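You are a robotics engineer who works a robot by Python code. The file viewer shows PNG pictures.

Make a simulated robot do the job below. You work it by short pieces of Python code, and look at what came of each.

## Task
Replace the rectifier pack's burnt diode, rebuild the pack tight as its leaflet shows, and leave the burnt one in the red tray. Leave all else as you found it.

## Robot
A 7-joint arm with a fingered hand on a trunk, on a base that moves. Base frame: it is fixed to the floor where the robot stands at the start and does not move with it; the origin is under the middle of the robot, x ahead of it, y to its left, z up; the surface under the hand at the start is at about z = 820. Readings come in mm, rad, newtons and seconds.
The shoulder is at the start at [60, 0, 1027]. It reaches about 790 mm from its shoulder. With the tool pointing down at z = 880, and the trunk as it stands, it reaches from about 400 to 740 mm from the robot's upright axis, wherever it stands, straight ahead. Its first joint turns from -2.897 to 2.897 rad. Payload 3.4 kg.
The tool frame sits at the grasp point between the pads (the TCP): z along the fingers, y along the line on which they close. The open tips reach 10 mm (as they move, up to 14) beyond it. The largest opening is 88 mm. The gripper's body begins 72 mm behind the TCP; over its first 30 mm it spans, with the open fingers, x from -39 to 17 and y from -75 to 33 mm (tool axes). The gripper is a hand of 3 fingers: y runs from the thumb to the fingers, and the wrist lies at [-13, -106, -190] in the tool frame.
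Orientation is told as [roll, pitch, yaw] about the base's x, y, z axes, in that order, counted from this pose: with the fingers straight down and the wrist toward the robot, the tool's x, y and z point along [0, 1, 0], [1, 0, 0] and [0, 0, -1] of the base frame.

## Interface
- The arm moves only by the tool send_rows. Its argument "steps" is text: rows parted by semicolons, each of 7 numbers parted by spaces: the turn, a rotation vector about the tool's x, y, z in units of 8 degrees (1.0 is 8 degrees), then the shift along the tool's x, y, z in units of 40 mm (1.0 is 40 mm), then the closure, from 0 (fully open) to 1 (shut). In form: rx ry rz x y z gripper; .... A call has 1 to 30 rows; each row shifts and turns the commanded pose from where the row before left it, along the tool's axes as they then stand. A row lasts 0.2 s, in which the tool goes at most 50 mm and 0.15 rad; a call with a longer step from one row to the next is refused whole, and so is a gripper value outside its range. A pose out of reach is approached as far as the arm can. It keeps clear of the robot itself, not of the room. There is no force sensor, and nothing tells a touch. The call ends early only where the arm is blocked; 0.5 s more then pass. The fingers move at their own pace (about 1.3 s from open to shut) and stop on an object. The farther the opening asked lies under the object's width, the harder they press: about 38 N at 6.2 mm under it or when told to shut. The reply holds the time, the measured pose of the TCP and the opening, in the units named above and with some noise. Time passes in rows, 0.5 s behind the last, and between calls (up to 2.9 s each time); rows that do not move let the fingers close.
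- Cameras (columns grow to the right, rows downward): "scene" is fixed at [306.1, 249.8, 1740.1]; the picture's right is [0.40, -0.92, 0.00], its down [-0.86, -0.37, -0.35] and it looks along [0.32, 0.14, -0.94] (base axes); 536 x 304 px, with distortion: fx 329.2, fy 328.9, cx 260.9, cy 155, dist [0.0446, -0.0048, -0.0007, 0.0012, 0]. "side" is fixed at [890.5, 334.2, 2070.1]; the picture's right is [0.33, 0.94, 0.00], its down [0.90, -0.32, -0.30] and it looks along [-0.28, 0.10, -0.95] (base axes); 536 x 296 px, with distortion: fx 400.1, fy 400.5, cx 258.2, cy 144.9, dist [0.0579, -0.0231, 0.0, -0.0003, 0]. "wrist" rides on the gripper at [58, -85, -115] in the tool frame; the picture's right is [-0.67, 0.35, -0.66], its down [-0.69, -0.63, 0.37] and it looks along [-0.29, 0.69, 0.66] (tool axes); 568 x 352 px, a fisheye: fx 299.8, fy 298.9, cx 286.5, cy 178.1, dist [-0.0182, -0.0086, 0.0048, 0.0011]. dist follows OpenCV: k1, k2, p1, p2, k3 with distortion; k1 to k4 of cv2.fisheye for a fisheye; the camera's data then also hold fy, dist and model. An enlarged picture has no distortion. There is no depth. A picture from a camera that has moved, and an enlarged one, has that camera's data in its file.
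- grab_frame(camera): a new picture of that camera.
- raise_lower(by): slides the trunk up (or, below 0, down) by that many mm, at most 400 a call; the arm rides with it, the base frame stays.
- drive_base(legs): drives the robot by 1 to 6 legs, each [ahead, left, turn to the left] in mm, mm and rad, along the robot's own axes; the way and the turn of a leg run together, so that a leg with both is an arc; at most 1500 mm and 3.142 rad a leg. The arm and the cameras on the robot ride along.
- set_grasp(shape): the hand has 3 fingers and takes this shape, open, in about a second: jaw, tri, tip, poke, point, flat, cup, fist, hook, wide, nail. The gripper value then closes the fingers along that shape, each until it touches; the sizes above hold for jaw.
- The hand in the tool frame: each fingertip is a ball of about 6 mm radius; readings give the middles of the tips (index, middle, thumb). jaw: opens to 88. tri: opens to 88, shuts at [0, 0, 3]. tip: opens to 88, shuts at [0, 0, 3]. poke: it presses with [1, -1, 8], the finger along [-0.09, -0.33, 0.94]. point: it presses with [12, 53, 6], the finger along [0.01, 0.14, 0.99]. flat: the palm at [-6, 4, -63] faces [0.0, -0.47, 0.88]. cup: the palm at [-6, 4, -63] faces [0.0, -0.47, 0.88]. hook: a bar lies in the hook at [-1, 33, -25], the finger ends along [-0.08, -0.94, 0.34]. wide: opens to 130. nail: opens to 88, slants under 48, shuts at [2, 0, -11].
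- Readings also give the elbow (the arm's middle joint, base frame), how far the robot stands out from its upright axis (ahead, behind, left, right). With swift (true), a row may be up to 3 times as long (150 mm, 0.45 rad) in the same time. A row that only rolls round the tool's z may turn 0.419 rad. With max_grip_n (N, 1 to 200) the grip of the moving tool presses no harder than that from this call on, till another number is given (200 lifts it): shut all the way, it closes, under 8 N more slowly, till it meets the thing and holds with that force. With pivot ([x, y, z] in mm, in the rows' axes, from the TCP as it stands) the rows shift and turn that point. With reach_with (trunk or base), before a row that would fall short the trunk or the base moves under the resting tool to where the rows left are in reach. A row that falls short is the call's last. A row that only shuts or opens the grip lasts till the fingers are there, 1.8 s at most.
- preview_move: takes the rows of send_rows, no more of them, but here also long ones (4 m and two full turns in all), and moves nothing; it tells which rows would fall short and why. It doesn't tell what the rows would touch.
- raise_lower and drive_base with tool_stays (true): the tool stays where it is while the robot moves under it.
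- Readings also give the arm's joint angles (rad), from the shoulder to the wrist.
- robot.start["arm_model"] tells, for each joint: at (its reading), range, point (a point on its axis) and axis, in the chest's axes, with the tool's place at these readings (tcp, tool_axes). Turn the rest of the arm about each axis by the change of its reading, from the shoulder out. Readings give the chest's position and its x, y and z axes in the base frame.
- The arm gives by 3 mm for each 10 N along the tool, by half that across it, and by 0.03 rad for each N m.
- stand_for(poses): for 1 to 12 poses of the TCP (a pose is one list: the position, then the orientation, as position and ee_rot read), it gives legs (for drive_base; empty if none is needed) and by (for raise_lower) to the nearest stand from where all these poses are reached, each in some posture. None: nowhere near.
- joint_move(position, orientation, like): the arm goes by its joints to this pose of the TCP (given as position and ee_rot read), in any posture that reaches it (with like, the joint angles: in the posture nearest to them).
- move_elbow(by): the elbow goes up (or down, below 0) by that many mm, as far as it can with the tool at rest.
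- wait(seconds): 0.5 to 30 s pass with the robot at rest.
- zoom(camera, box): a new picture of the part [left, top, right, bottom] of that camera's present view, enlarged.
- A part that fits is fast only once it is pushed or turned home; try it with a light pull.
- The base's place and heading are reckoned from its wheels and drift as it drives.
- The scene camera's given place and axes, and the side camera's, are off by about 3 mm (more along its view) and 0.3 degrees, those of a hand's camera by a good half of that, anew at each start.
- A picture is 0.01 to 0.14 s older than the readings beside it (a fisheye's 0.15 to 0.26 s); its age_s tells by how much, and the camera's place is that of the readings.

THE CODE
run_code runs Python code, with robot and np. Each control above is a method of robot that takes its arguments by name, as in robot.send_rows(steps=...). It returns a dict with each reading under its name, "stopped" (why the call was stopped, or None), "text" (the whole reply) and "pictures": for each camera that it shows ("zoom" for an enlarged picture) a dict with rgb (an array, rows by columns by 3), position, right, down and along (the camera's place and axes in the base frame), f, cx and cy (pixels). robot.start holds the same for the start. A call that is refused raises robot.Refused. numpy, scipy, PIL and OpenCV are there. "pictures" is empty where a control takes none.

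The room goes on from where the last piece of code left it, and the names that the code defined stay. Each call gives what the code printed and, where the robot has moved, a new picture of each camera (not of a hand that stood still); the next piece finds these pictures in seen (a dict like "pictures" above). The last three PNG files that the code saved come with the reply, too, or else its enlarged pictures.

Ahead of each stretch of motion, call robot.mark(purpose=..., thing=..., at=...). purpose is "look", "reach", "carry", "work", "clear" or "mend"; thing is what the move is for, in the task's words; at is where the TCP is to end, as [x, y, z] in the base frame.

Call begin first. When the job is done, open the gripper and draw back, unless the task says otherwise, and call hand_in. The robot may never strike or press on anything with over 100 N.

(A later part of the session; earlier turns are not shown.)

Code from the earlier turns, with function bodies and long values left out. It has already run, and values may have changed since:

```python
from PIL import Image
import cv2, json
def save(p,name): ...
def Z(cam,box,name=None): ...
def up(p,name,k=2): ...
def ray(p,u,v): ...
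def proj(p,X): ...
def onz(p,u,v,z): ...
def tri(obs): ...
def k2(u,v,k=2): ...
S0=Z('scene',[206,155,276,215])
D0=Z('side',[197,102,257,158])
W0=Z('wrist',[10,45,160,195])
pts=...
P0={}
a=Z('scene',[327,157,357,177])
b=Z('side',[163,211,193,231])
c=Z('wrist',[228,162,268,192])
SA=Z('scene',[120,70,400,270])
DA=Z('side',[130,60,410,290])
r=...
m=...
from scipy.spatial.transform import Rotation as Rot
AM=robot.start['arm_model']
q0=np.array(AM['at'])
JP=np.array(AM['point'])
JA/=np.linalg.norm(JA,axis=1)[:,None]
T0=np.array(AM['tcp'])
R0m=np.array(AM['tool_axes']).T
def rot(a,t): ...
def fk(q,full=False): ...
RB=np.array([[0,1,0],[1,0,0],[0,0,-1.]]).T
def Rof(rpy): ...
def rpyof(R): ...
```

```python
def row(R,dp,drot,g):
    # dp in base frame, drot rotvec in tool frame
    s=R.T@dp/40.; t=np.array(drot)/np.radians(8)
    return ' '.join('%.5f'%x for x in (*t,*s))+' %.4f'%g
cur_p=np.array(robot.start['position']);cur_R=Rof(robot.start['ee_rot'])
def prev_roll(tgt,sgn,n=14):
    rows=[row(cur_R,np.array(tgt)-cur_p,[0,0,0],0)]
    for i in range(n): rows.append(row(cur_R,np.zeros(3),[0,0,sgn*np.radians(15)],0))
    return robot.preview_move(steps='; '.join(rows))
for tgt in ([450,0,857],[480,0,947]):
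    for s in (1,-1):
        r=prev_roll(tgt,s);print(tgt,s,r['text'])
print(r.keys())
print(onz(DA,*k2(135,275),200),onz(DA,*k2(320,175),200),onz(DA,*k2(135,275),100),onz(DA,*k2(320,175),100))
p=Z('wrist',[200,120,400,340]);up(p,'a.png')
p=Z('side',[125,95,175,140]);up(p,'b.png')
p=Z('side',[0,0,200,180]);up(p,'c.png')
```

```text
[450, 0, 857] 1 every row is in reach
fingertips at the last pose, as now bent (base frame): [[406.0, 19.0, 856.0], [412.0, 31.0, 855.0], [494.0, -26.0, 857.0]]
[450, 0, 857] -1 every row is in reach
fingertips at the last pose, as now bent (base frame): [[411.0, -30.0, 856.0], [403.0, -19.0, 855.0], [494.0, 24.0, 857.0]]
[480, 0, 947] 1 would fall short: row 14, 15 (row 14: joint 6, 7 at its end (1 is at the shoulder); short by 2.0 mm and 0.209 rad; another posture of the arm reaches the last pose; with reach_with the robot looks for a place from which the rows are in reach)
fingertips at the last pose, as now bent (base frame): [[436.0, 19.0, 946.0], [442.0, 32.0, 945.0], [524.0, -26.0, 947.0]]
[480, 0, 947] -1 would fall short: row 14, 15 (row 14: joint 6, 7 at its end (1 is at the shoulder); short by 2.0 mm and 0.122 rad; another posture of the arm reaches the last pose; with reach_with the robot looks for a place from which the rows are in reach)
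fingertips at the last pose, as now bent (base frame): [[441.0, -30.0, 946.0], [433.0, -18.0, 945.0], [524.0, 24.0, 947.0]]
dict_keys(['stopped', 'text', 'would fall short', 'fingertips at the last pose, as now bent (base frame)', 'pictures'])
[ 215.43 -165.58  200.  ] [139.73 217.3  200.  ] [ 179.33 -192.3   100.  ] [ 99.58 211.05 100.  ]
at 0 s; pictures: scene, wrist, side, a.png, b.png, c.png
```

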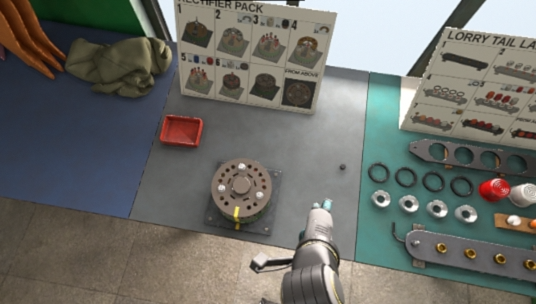

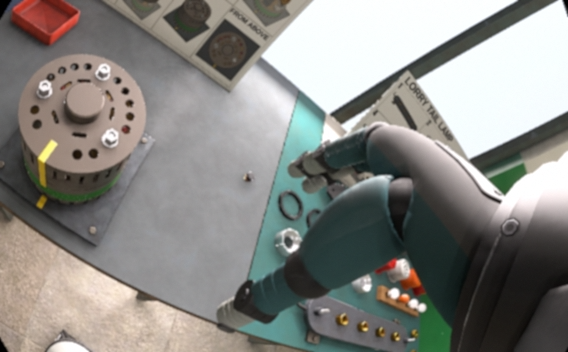

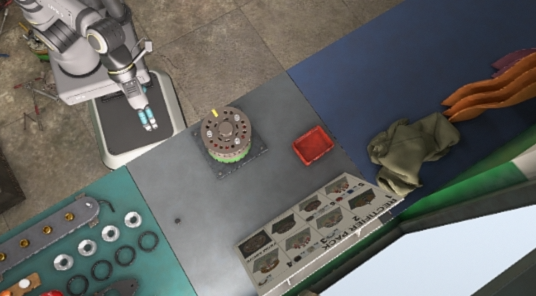

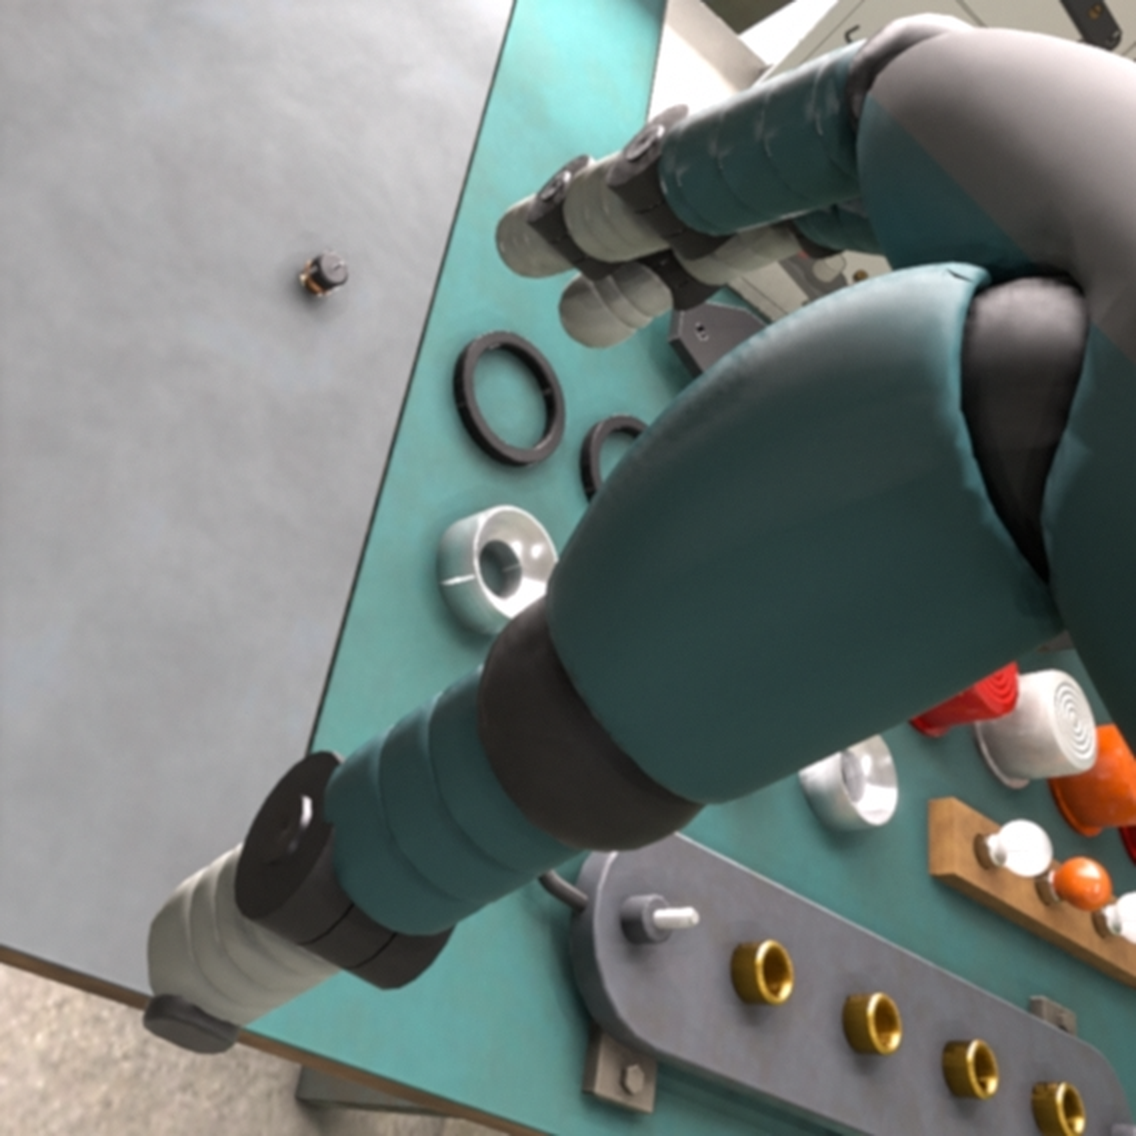

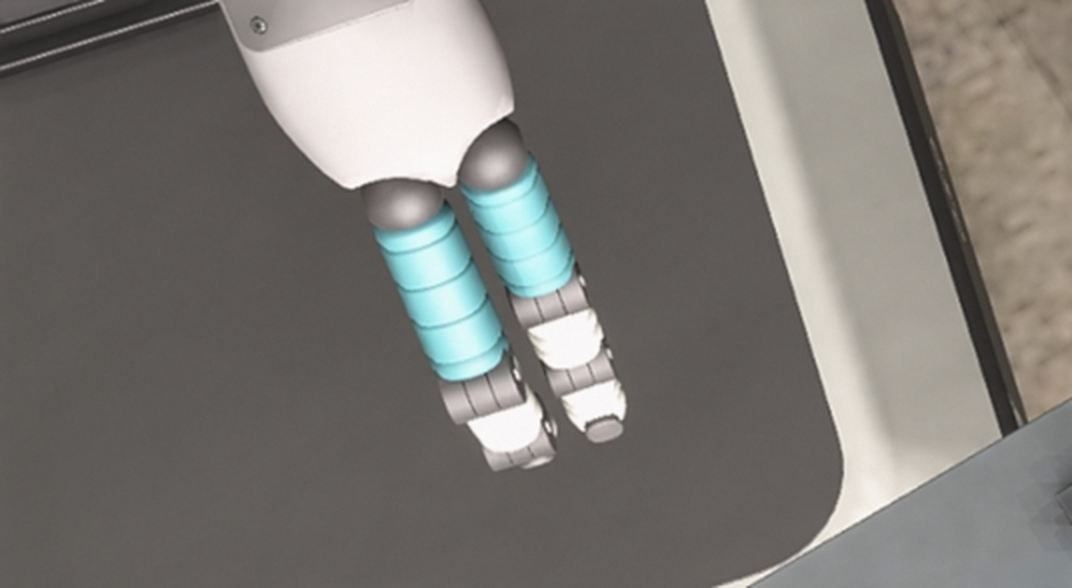

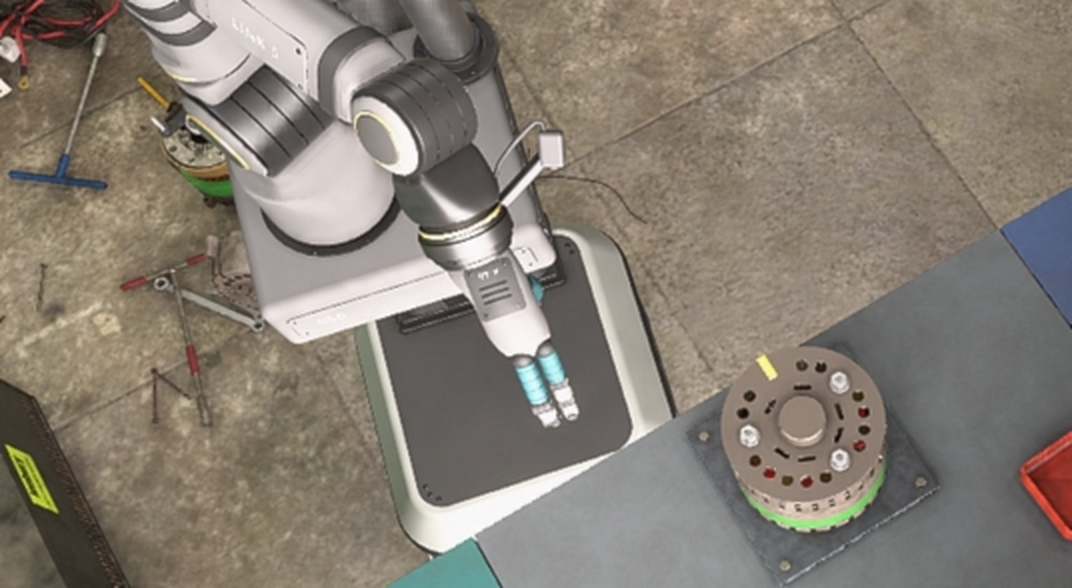

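```python
for D in (430,450):
  for nm,(u,v) in dict(L=(-14,48),M=(49,9),R=(-14,-48)).items():
    for s in (1,-1):
        r=prev_roll([D+u,v,950],s,n=13);print(D,nm,s,r['text'].split('\n')[0][:150])
  for nm,t in dict(tray=(160,220,835),spare=(136,-262,833),left=(-80,150,828),cover=(-15,-215,885)).items():
    r=robot.preview_move(steps=row(cur_R,np.array(t)+[D,0,0]-cur_p,[0,0,0],0));print(D,nm,r['text'].split('\n')[0][:150])
```

```text
430 L 1 every row is in reach
430 L -1 every row is in reach
430 M 1 would fall short: row 14 (row 14: joint 6, 7 at its end (1 is at the shoulder); short by 1.0 mm and 0.262 rad; another posture of the arm reaches the 
430 M -1 would fall short: row 14 (row 14: joint 6, 7 at its end (1 is at the shoulder); short by 1.0 mm and 0.122 rad; another posture of the arm reaches the 
430 R 1 every row is in reach
430 R -1 every row is in reach
430 tray every row is in reach
430 spare every row is in reach
430 left every row is in reach
430 cover every row is in reach
450 L 1 would fall short: row 14 (row 14: joint 6, 7 at its end (1 is at the shoulder); short by 1.0 mm and 0.052 rad; another posture of the arm reaches the 
450 L -1 every row is in reach
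450 M 1 would fall short: row 12, 13, 14 (row 12: joint 6 at its end (1 is at the shoulder); short by 1.0 mm and 0.105 rad; the last pose is in reach with the
450 M -1 would fall short: row 12, 13, 14 (row 12: joint 6 at its end (1 is at the shoulder); short by 1.0 mm and 0.122 rad; the last pose is in reach with the
450 R 1 every row is in reach
450 R -1 every row is in reach
450 tray every row is in reach
450 spare every row is in reach
450 left every row is in reach
450 cover every row is in reach
at 0 s; pictures: scene, wrist, side
```

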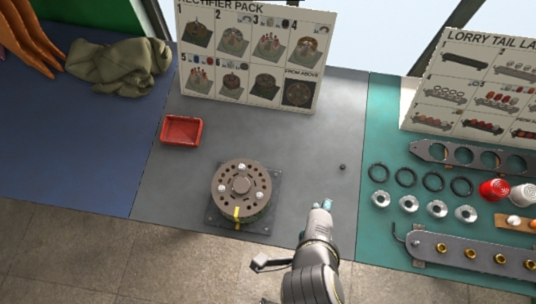

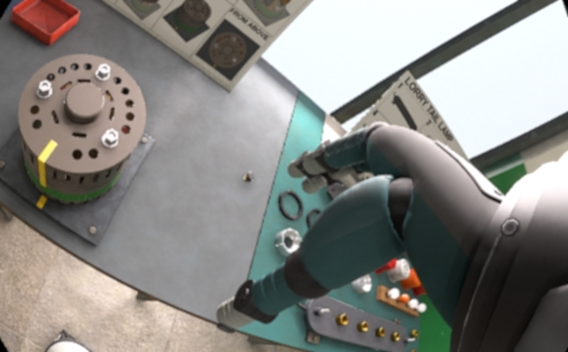

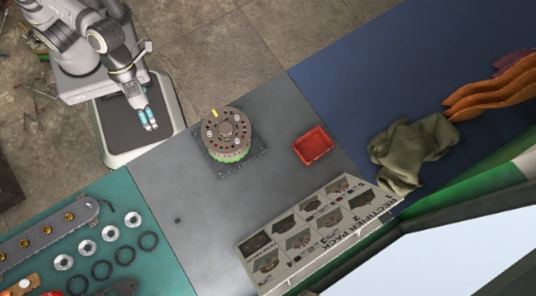

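```python
CAM={c:{k:v for k,v in robot.start['pictures'][c].items() if k!='rgb'} for c in ('scene','side','wrist')}
def projraw(p,X):
    d=np.array(X,float)-p['position'];x=np.array([d@p['right'],d@p['down'],d@p['along']])
    K=np.array([[p['f'],0,p['cx']],[0,p['fy'],p['cy']],[0,0,1]])
    if p['model']=='fisheye':
        r=np.hypot(x[0],x[1]);th=np.arctan2(r,x[2]);k=p['dist'];td=th*(1+k[0]*th**2+k[1]*th**4+k[2]*th**6+k[3]*th**8)
        return np.array([p['cx']+p['f']*td*x[0]/r,p['cy']+p['fy']*td*x[1]/r])
    return cv2.projectPoints(x.reshape(1,3),np.zeros(3),np.zeros(3),K,np.array(p['dist']))[0].ravel()
def Zat(cam,X,h):
    p=CAM[cam] if cam!='wrist' else robot.grab_frame(camera='wrist')['pictures']['wrist']
    u,v=projraw(p,X);W,H={'scene':(536,304),'side':(536,296),'wrist':(568,352)}[cam]
    b=[max(0,u-h),max(0,v-h),min(W,u+h),min(H,v+h)]
    return Z(cam,[int(round(x)) for x in b])
def crop(p,X,hw,size=400):
    u,v=proj(p,X)
    s=size/(2*hw)
    M=np.array([[s,0,size/2-u*s],[0,s,size/2-v*s]])
    return cv2.warpAffine(p['rgb'],M,(size,size),flags=cv2.INTER_CUBIC)
def rect(p,C,half,z=None,ppm=10,ang=0):
    # top-down rectified view on plane z: up = direction ang, right = -left
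    n=int(2*half*ppm);g=(np.arange(n)-(n-1)/2)/ppm
    a=np.array([np.cos(ang),np.sin(ang),0]);l=np.array([-np.sin(ang),np.cos(ang),0])
    C=np.array([C[0],C[1],C[2] if z is None else z])
    X=C+(-g)[:,None,None]*a+(-g)[None,:,None]*l
    uv=proj(p,X).astype(np.float32)
    return cv2.remap(p['rgb'],uv[...,0],uv[...,1],cv2.INTER_CUBIC)
REF={}
rows=[]
for cam in('scene','side'):
    ims=[]
    for k in('nutL','nutM','nutR'):
        p=Zat(cam,P0[k],12);REF[cam,k]=p
        ims.append(rect(p,P0[k],18,z=951,ppm=11))
    rows.append(np.hstack(ims))
Image.fromarray(np.vstack(rows)).save('a.png')
```

```text
at 0 s; pictures: a.png
```

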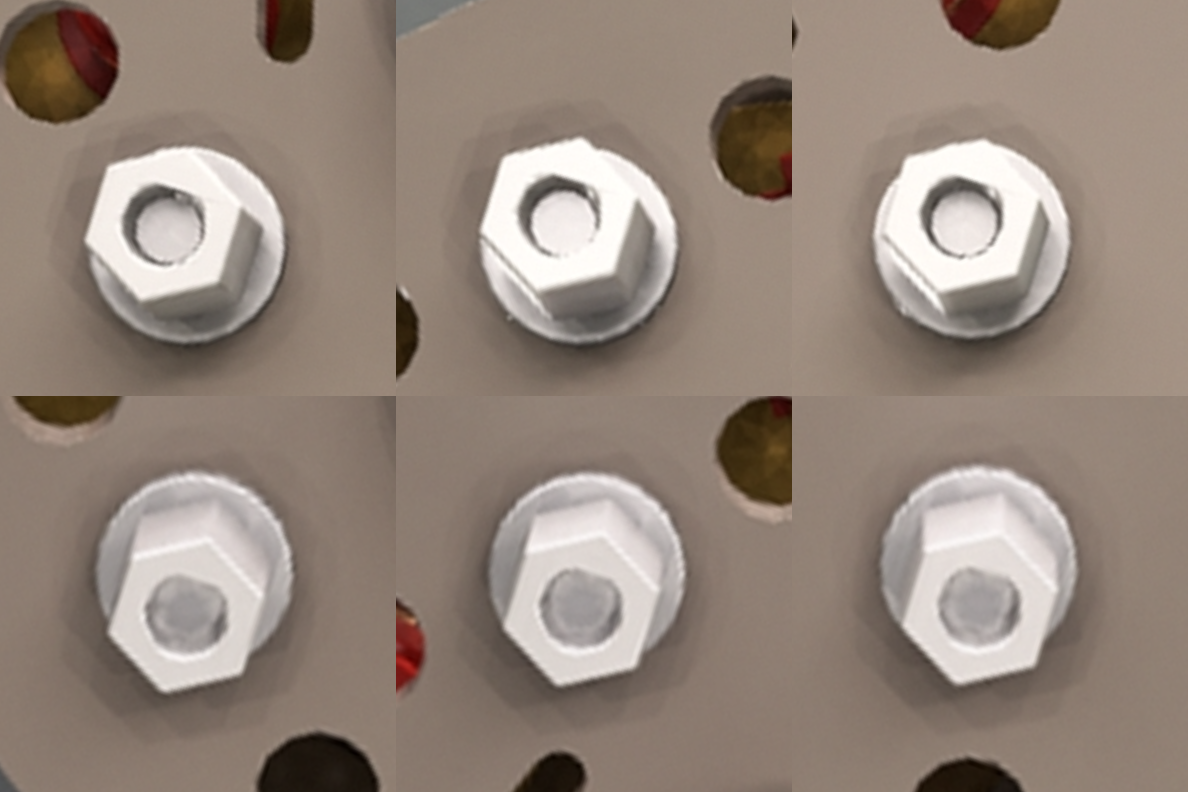

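```python
TH=np.radians(13.1);U=np.array([np.cos(TH),np.sin(TH),0]);V=np.array([-np.sin(TH),np.cos(TH),0]);EZ=np.array([0,0,1.])
C0=np.array([482.4,375.0,0])
goal=(C0-440*U)[:2]
M=np.array([[np.sin(TH),-(1-np.cos(TH))],[1-np.cos(TH),np.sin(TH)]])/TH
al=np.linalg.solve(M,goal);print(goal,al)
Rz=lambda a:rot(EZ,a)
endp=Rz(TH)@np.array([422.7,194.8,1100.4])+[*goal,0]
robot.mark(purpose='reach',thing="rectifier pack's nuts",at=[round(float(x),1) for x in endp])
r=robot.drive_base(legs=[[float(al[0]),float(al[1]),float(TH)]])
print(r['text'])
```

```text
[ 53.85 275.27] [ 85.08 267.92]
t: 2.0
position: [421.7, 562.0, 1100.5]
ee_rot: [0.002, -0.001, 0.225]
width: 87.6
shape: jaw
fingertips: [[4.8, 48.9, 2.3], [-9.3, 50.5, 3.2], [-0.3, -50.1, 1.0]]
joint angles: [-0.56, -0.124, 0.045, 1.801, -0.428, 0.956, 0.764]
elbow: [109.2, 295.2, 1293.6]
trunk travel left (down, up): [-500.0, 90.0]
robot x, y, heading: [56.0, 277.7, 0.223]
stands out: [486.0, 277.0, 277.0, 268.0]
chest position: [50.6, 279.3, 1026.3]
chest axes: [[0.9747, 0.2236, 0.0008], [-0.2236, 0.9747, 0.0001], [-0.0008, -0.0003, 1.0]]
at 2 s; pictures: scene, wrist, side
```

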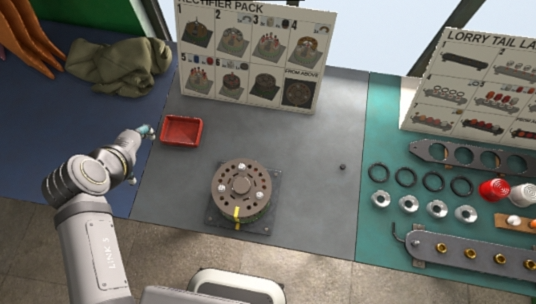

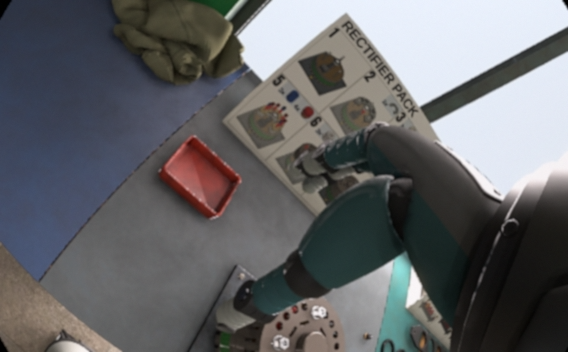

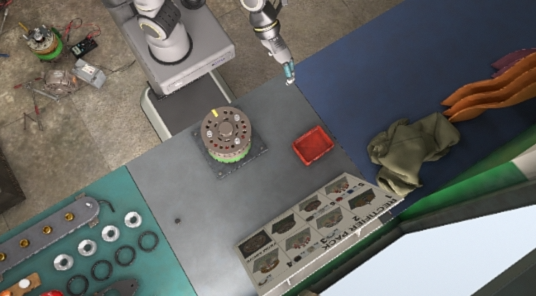

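```python
LOG=[]
def keep(r):
    global last
    last=r
    LOG.append({k:v for k,v in r.items() if k not in('pictures','text')})
    return r
keep(r)
W1=Z('wrist',[250,280,370,352]);up(W1,'a.png')
W1tips=Z('wrist',[280,135,345,200])
W1th=Z('wrist',[205,275,275,345])
W1r=r
pl=Z('wrist',[220,10,440,190]);up(pl,'b.png')
robot.mark(purpose='reach',thing="rectifier pack's nuts",at=[457.7,418.3,950.0])
r=keep(robot.set_grasp(shape='tri'));print(r['text'])
```

```text
t: 2.9
position: [420.9, 563.7, 1100.1]
ee_rot: [0.001, -0.001, 0.225]
width: 86.3
shape: tri
fingertips: [[6.1, 48.9, 2.7], [-6.5, 50.4, 3.9], [-0.3, -50.1, 1.0]]
joint angles: [-0.562, -0.122, 0.047, 1.799, -0.429, 0.958, 0.768]
elbow: [111.5, 296.8, 1287.4]
trunk travel left (down, up): [-500.0, 90.0]
robot x, y, heading: [56.0, 277.5, 0.223]
stands out: [487.0, 277.0, 277.0, 268.0]
chest position: [52.1, 279.4, 1026.4]
chest axes: [[0.9747, 0.2234, 0.0006], [-0.2234, 0.9747, -0.0008], [-0.0007, 0.0006, 1.0]]
at 3 s; pictures: scene, wrist, side, a.png, b.png
```

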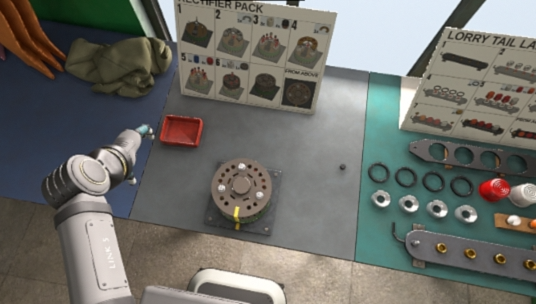

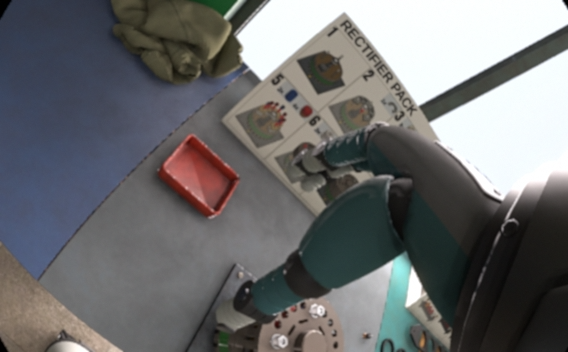

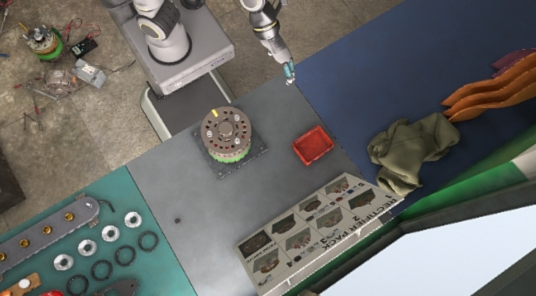

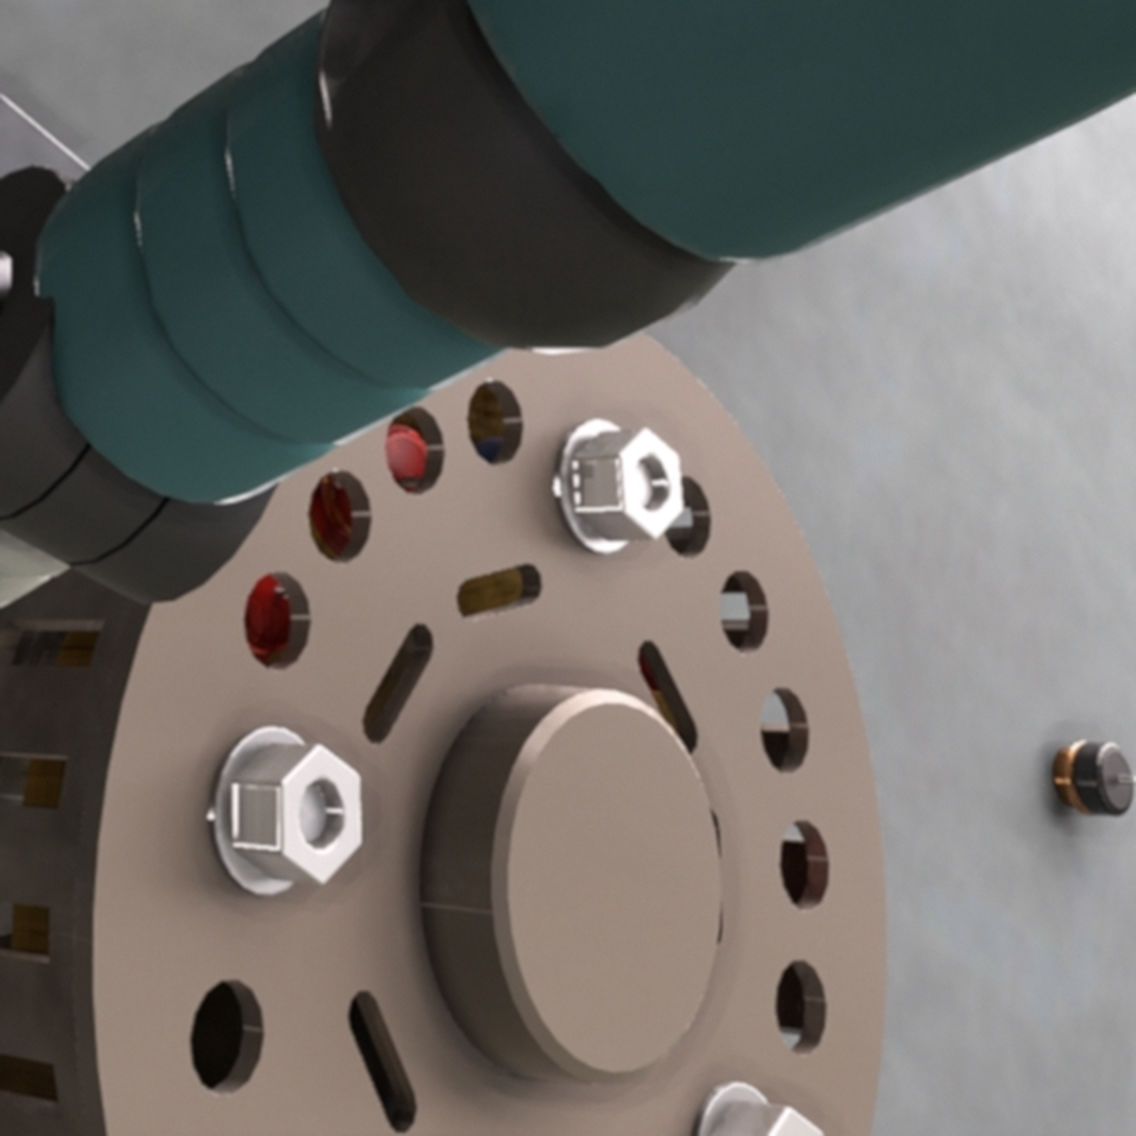

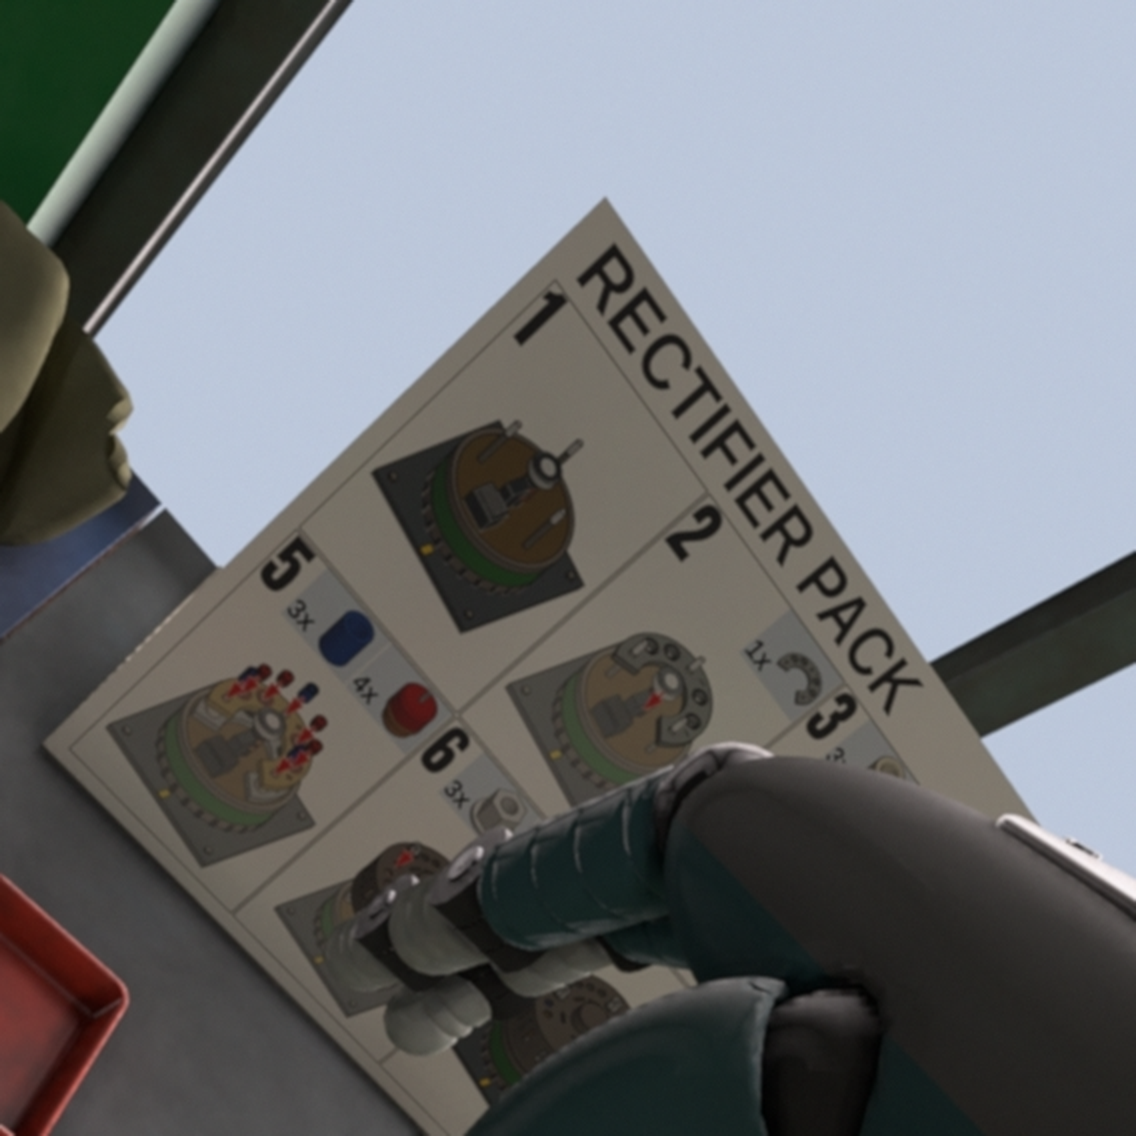

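```python
np.set_printoptions(precision=4,suppress=True)
def camR(p): return np.array([p['right'],p['down'],p['along']]).T
for rr in (robot.start,W1r,last):
    p=rr['pictures']['wrist'];R=Rof(rr['ee_rot'])
    print(p['position'],R.T@(p['position']-rr['position']));print((R.T@camR(p)).T.ravel())
print(seen['wrist']['position'],W1['position'])
print(robot.start['text'][:3000])
np.set_printoptions(precision=2,suppress=True)
```

```text
[ 338.5  250.8 1216.2] [  55.9158  -84.1401 -115.8842]
[-0.6687  0.3502 -0.656  -0.6868 -0.629   0.3643 -0.285   0.694   0.6611]
Traceback (most recent call last):
  File "code15", line 5, in <module>
    p=rr['pictures']['wrist'];R=Rof(rr['ee_rot'])
      ~~~~~~~~~~~~~~^^^^^^^^^
KeyError: 'wrist'
at 3 s; pictures: none, as the robot has not moved
```

```python
np.set_printoptions(precision=4,suppress=True)
for rr,p in ((robot.start,robot.start['pictures']['wrist']),(W1r,W1),(last,seen['wrist'])):
    R=Rof(rr['ee_rot'])
    print(p['position'],R.T@(p['position']-rr['position']));print((R.T@camR(p)).T.ravel())
    q=np.array(rr['joint angles']);t,Rm=fk(q);Rc=np.array(rr['chest axes']).T
    print(' fk',Rc@t+rr['chest position'],rpyof(Rc@Rm),rr['position'])
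print(robot.start['text'][:1500])
np.set_printoptions(precision=2,suppress=True)
```

```text
[ 338.5  250.8 1216.2] [  55.9158  -84.1401 -115.8842]
[-0.6687  0.3502 -0.656  -0.6868 -0.629   0.3643 -0.285   0.694   0.6611]
 fk [ 421.7481  193.2501 1101.0826] [-0.0015  0.001  -0.0008] [422.7, 194.8, 1100.4]
[ 324.4  599.3 1216.7] [  58.3005  -86.4094 -116.1701]
[-0.6689  0.3476 -0.657  -0.6856 -0.6301  0.3647 -0.2872  0.6944  0.6597]
 fk [ 421.4155  560.6358 1100.7985] [-0.0008 -0.0007  0.2252] [421.7, 562.0, 1100.5]
[ 324.5  599.4 1216.8] [  56.4244  -85.8885 -116.7296]
[-0.6668  0.3488 -0.6584 -0.6874 -0.6291  0.3629 -0.2875  0.6947  0.6593]
 fk [ 422.1901  562.0162 1100.555 ] [-0.0013  0.0004  0.225 ] [420.9, 563.7, 1100.1]
t: 0.0
position: [422.7, 194.8, 1100.4]
ee_rot: [0.0, -0.001, -0.001]
width: 87.5
shape: jaw
fingertips: [[4.8, 48.9, 2.3], [-9.3, 50.5, 3.2], [-0.3, -50.1, 1.0]]
joint angles: [-0.562, -0.122, 0.045, 1.799, -0.428, 0.958, 0.766]
elbow: [62.4, 2.9, 1290.7]
trunk travel left (down, up): [-500.0, 90.0]
robot x, y, heading: [-2.1, -0.2, -0.004]
stands out: [487.0, 245.0, 272.0, 236.0]
chest position: [-2.4, 1.1, 1027.0]
chest axes: [[1.0, 0.0, 0.0006], [0.0, 1.0, -0.0008], [-0.0006, 0.0008, 1.0]]
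at 3 s; pictures: none, as the robot has not moved
```

```python
r=robot.preview_move(steps='0 0 5 0 2 0 0');print(r['text'])
R_=Rof([0,0,0.225]);p_=np.array([421.3,562.3,1100.4])
print(p_+R_@[0,80,0]+R_@rot(EZ,np.radians(40))@np.array([-0.3,-50.1,1.0]))
CAL=[] # (tool pose reading, reported camera pose)
def addcal(rr,p): CAL.append((np.array(rr['position']),Rof(rr['ee_rot']),np.array(p['position']),camR(p)))
addcal(robot.start,robot.start['pictures']['wrist']);addcal(W1r,W1);addcal(last,seen['wrist'])
def orth(M):
    u,s,vt=np.linalg.svd(M);return u@vt
def Trep():
    Rtc=orth(sum(R.T@Rc for p,R,pc,Rc in CAL))
    ttc=np.mean([(orth(Rc)@Rtc.T).T@(pc-p) for p,R,pc,Rc in CAL],0)
    return ttc,Rtc
def toolpose(p):
    ttc,Rtc=Trep();R=orth(camR(p))@Rtc.T
    return np.array(p['position'])-R@ttc,R
print(Trep()[0],toolpose(seen['wrist'])[0],rpyof(toolpose(seen['wrist'])[1])*1000)
# first look at the pack in the new frame
for k,uv in dict(nutL=(323,813),nutM=(653,483)).items():
    print(k,onz(W1,*k2(*uv),951.5),P0[k])
```

```text
every row is in reach
fingertips at the last pose, as now bent (base frame): [[546.0, 564.0, 1099.0], [541.0, 551.0, 1098.0], [455.0, 603.0, 1100.0]]
[ 454.55  602.71 1099.4 ]
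[  56.88  -85.48 -116.26] [ 420.7  563.  1100.7] [ -0.79  -1.32 225.28]
nutL [458.47 414.14 951.5 ] [457.72 418.33 951.79]
nutM [528.75 391.04 951.5 ] [527.94 395.33 952.58]
at 3 s; pictures: scene, wrist, side
```

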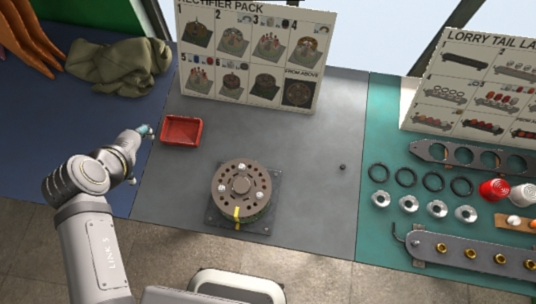

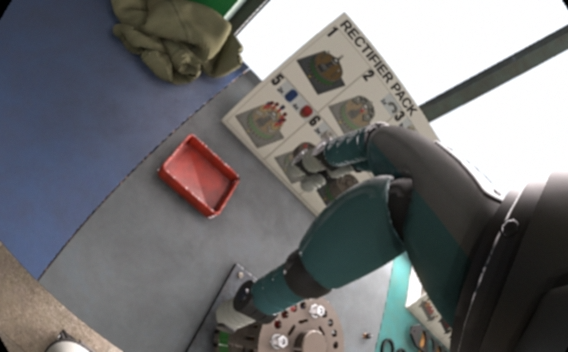

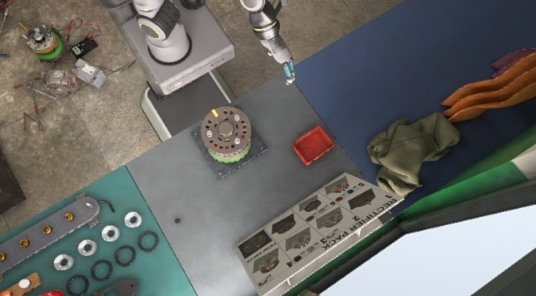

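```python
cmd=dict(p=np.array([420.9,562.8,1100.5]),yaw=0.2253,g=0.0)
Ry=lambda yaw:Rz(yaw)@RB
D2R=np.pi/180
def gw(w): return float(np.clip(1-w/88.,0,1))
def mkrows(pts,start=None):
    c=dict(start or cmd);rows=[]
    for p,yaw,g in pts:
        rows.append(row(Ry(c['yaw']),np.array(p)-c['p'],[0,0,-(yaw-c['yaw'])],g))
        c=dict(p=np.array(p,float),yaw=yaw,g=g)
    return rows,c
def path(wps,v=40,w=0.14,start=None,ease=True):
    # wps: (p,yaw,g[,v]) ; None keeps the last value. Returns per-row points
    c=start or cmd;P=[np.r_[c['p'],c['yaw'],c['g']]];T=[0]
    for wp in wps:
        a=P[-1];b=np.r_[a[:3] if wp[0] is None else wp[0],a[3] if wp[1] is None else wp[1],a[4] if wp[2] is None else wp[2]]
        vv=wp[3] if len(wp)>3 else v
        T.append(T[-1]+max(np.linalg.norm(b[:3]-a[:3])/vv,abs(b[3]-a[3])/w,1e-3));P.append(b)
    P=np.array(P);T=np.array(T);L=T[-1]
    n=int(np.ceil(L+(1.0 if ease and L>1.5 else 0)-1e-6));n=max(n,1)
    st=np.ones(n)
    if ease and L>1.5: st[0]=st[-1]=0.5
    s=np.cumsum(st)/st.sum()*L
    X=np.stack([np.interp(s,T,P[:,i]) for i in range(5)],1)
    return [(x[:3],x[3],x[4]) for x in X]
def send(pts,quiet=False,**kw):
    out=None
    for i in range(0,len(pts),30):
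        rows,c=mkrows(pts[i:i+30])
        out=keep(robot.send_rows(steps='; '.join(rows),**kw))
        cmd.update(c)
        if out['stopped']:
            print('STOPPED',out['text']);raise RuntimeError('stopped')
    stat(out,quiet)
    return out
def stat(r,quiet=False):
    global mp,mR,wcam
    wcam=r['pictures'].get('wrist') or robot.grab_frame(camera='wrist')['pictures']['wrist']
    addcal(r,wcam);mp,mR=toolpose(wcam)
    e=Rot.from_matrix(mR@Ry(cmd['yaw']).T).as_rotvec()*1000
    LOG[-1]['cmd']=dict(cmd);LOG[-1]['mp']=mp;LOG[-1]['mR']=mR
    if not quiet: print('t',r['t'],'cmd',cmd['p'],round(cmd['yaw']/D2R,1),'err',mp-cmd['p'],'mrad',np.round(e,1),'w',r['width'],r['fingertips'],'q',np.round(r['joint angles'],2),'trunk',r['trunk travel left (down, up)'][1])
def mark(purpose,thing,at): robot.mark(purpose=purpose,thing=thing,at=[round(float(x),1) for x in at])
nL=np.array([458.5,415.5,951.5])
mark('reach',"pack's left nut",nL)
r=send(path([([446,450,1030],-25*D2R,gw(45))]))
print(r['text'])
```

```text
t 4.7 cmd [ 446.  450. 1030.] -25.0 err [ 0.5   0.11 -0.58] mrad [ 2.8 -2.6 -1.4] w 52.6 [[6.8, 42.0, 4.0], [-8.2, 27.3, 2.6], [0.3, -25.9, 2.0]] q [-0.4  -0.15  0.05  2.05 -0.67  1.03  1.41] trunk 90.0
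t: 4.7
position: [444.6, 450.9, 1030.7]
ee_rot: [0.003, -0.002, -0.439]
width: 52.6
shape: tri
fingertips: [[6.8, 42.0, 4.0], [-8.2, 27.3, 2.6], [0.3, -25.9, 2.0]]
joint angles: [-0.403, -0.147, 0.049, 2.049, -0.672, 1.03, 1.412]
elbow: [105.2, 291.3, 1289.0]
joints allow a turn about the tool's z of: [1.745, -3.491]
trunk travel left (down, up): [-500.0, 90.0]
robot x, y, heading: [56.0, 277.5, 0.223]
stands out: [469.0, 277.0, 277.0, 268.0]
chest position: [52.1, 279.3, 1026.4]
chest axes: [[0.9747, 0.2234, 0.0006], [-0.2234, 0.9747, -0.0007], [-0.0007, 0.0005, 1.0]]
at 5 s; pictures: scene, wrist, side
```

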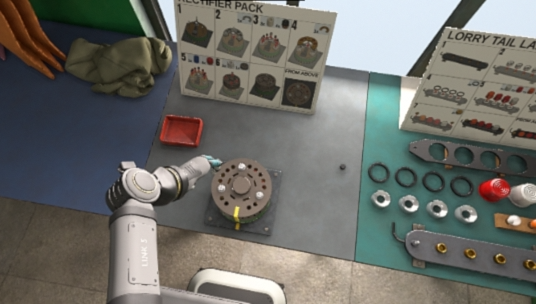

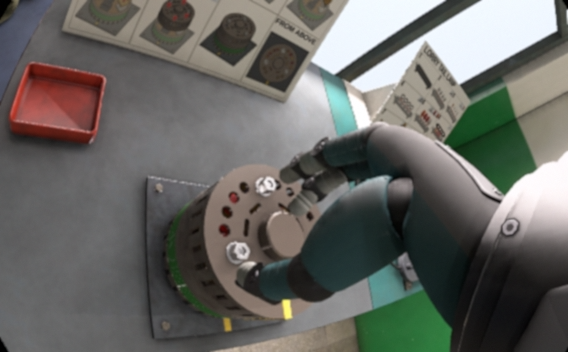

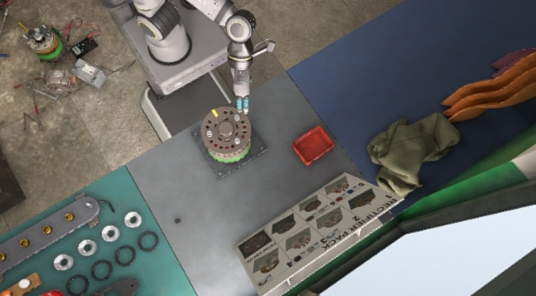

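```python
W2=Z('wrist',[195,160,335,300]);up(W2,'a.png')
W2b=Z('wrist',[135,165,275,345]);up(W2b,'b.png')
W2r=LOG[-1]
p=Z('side',[220,80,270,130]);up(p,'c.png')
```

```text
at 5 s; pictures: a.png, b.png, c.png
```

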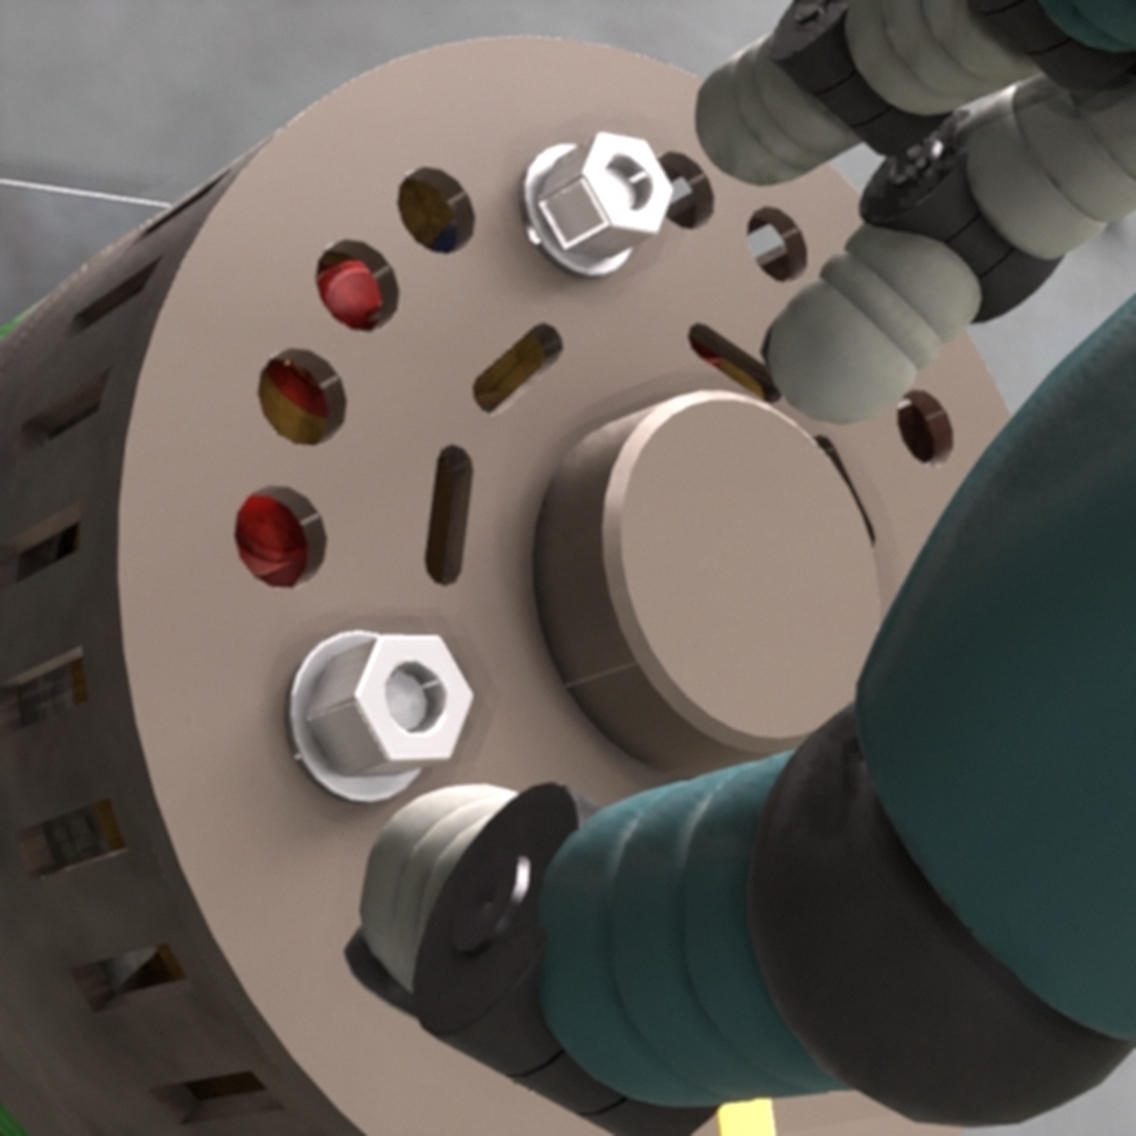

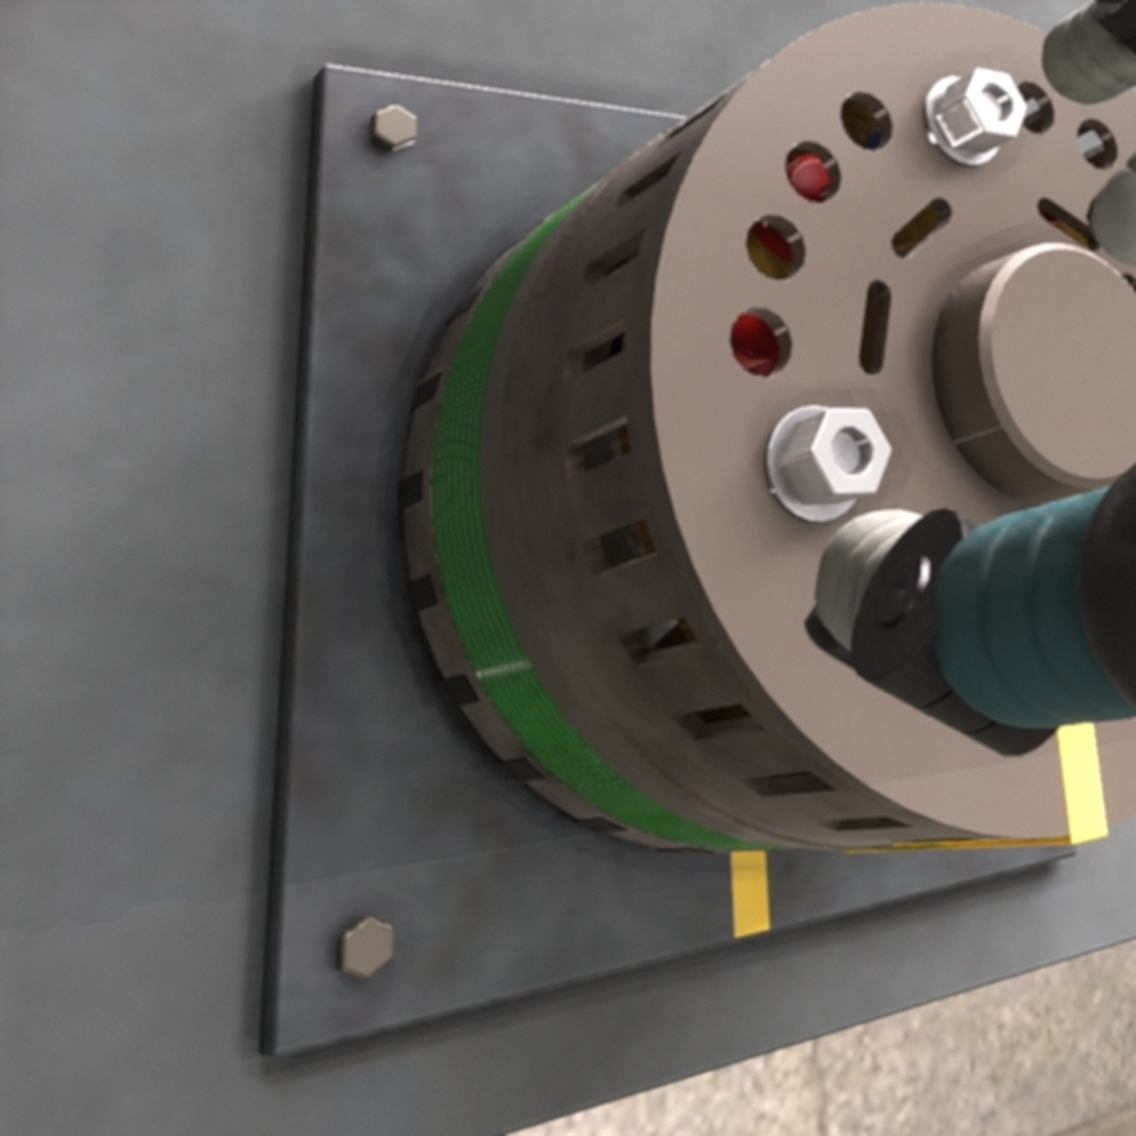

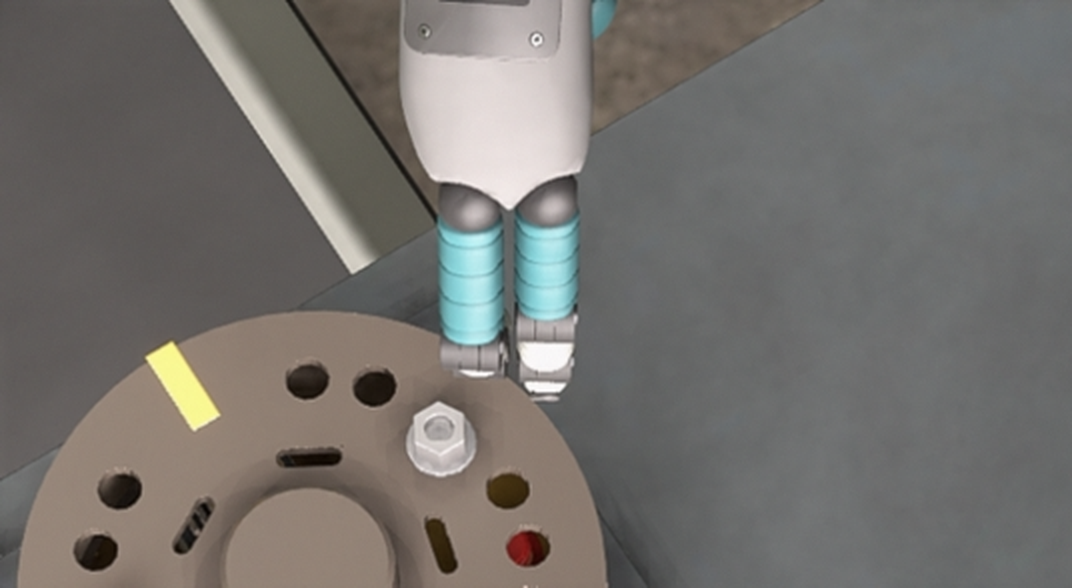

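```python
for k,uv in dict(nutL=(414,697),nutM=(626,181)).items():
    print(k,onz(W2,*k2(*uv),951.5),tri([(W2,*k2(*uv)),(W1,*k2(*dict(nutL=(323,813),nutM=(653,483))[k]))]))
r=send(path([([458.5,415.5,980],-106.5*D2R,gw(26))]))
print(r['text'])
```

```text
nutL [459.07 417.24 951.5 ] (array([458.57, 415.95, 951.86]), array([1.41, 1.41]))
nutM [528.86 394.85 951.5 ] (array([516.52, 405.65, 968.21]), array([1.56, 1.56]))
t 7.8 cmd [458.5 415.5 980. ] -106.5 err [ 1.28 -1.01  1.34] mrad [-7.  -2.7 -3.1] w 27.0 [[6.8, 19.0, 2.8], [-7.5, 18.7, 2.9], [-0.1, -18.1, 1.8]] q [-0.35  0.39 -0.02  1.56 -0.41  1.69  2.47] trunk 90.0
t: 7.8
position: [459.4, 415.4, 980.9]
ee_rot: [0.003, -0.006, -1.862]
width: 27.0
shape: tri
fingertips: [[6.8, 19.0, 2.8], [-7.5, 18.7, 2.9], [-0.1, -18.1, 1.8]]
joint angles: [-0.347, 0.389, -0.023, 1.562, -0.414, 1.691, 2.468]
elbow: [221.1, 361.8, 1256.3]
joints allow a turn about the tool's z of: [1.047, -5.585]
trunk travel left (down, up): [-500.0, 90.0]
robot x, y, heading: [56.0, 277.5, 0.223]
stands out: [549.0, 277.0, 277.0, 268.0]
chest position: [52.5, 279.5, 1026.4]
chest axes: [[0.9747, 0.2234, 0.0002], [-0.2234, 0.9747, -0.0008], [-0.0003, 0.0007, 1.0]]
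at 8 s; pictures: scene, wrist, side
```

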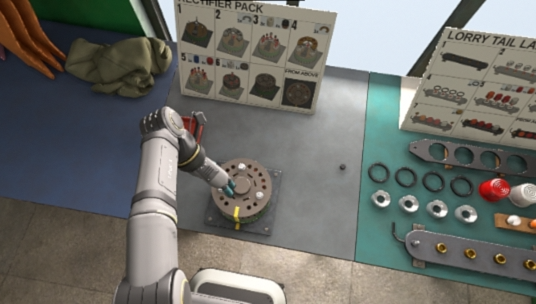

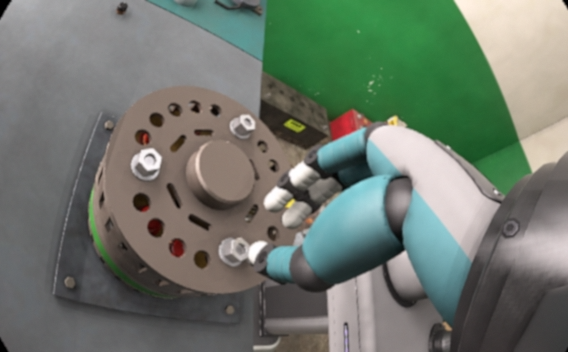

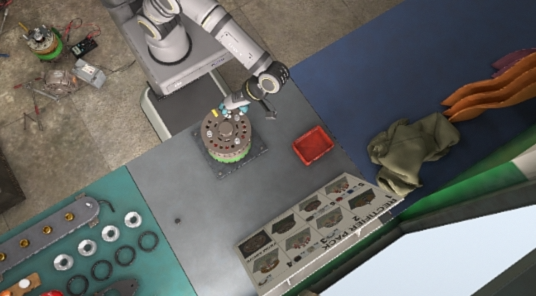

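```python
W3=Z('wrist',[120,90,310,280]);up(W3,'a.png')
W3b=Z('wrist',[210,175,320,285]);up(W3b,'b.png')
W3c=Z('wrist',[40,100,260,330]);up(W3c,'c.png')
W3r=LOG[-1]
```

```text
at 8 s; pictures: a.png, b.png, c.png
```

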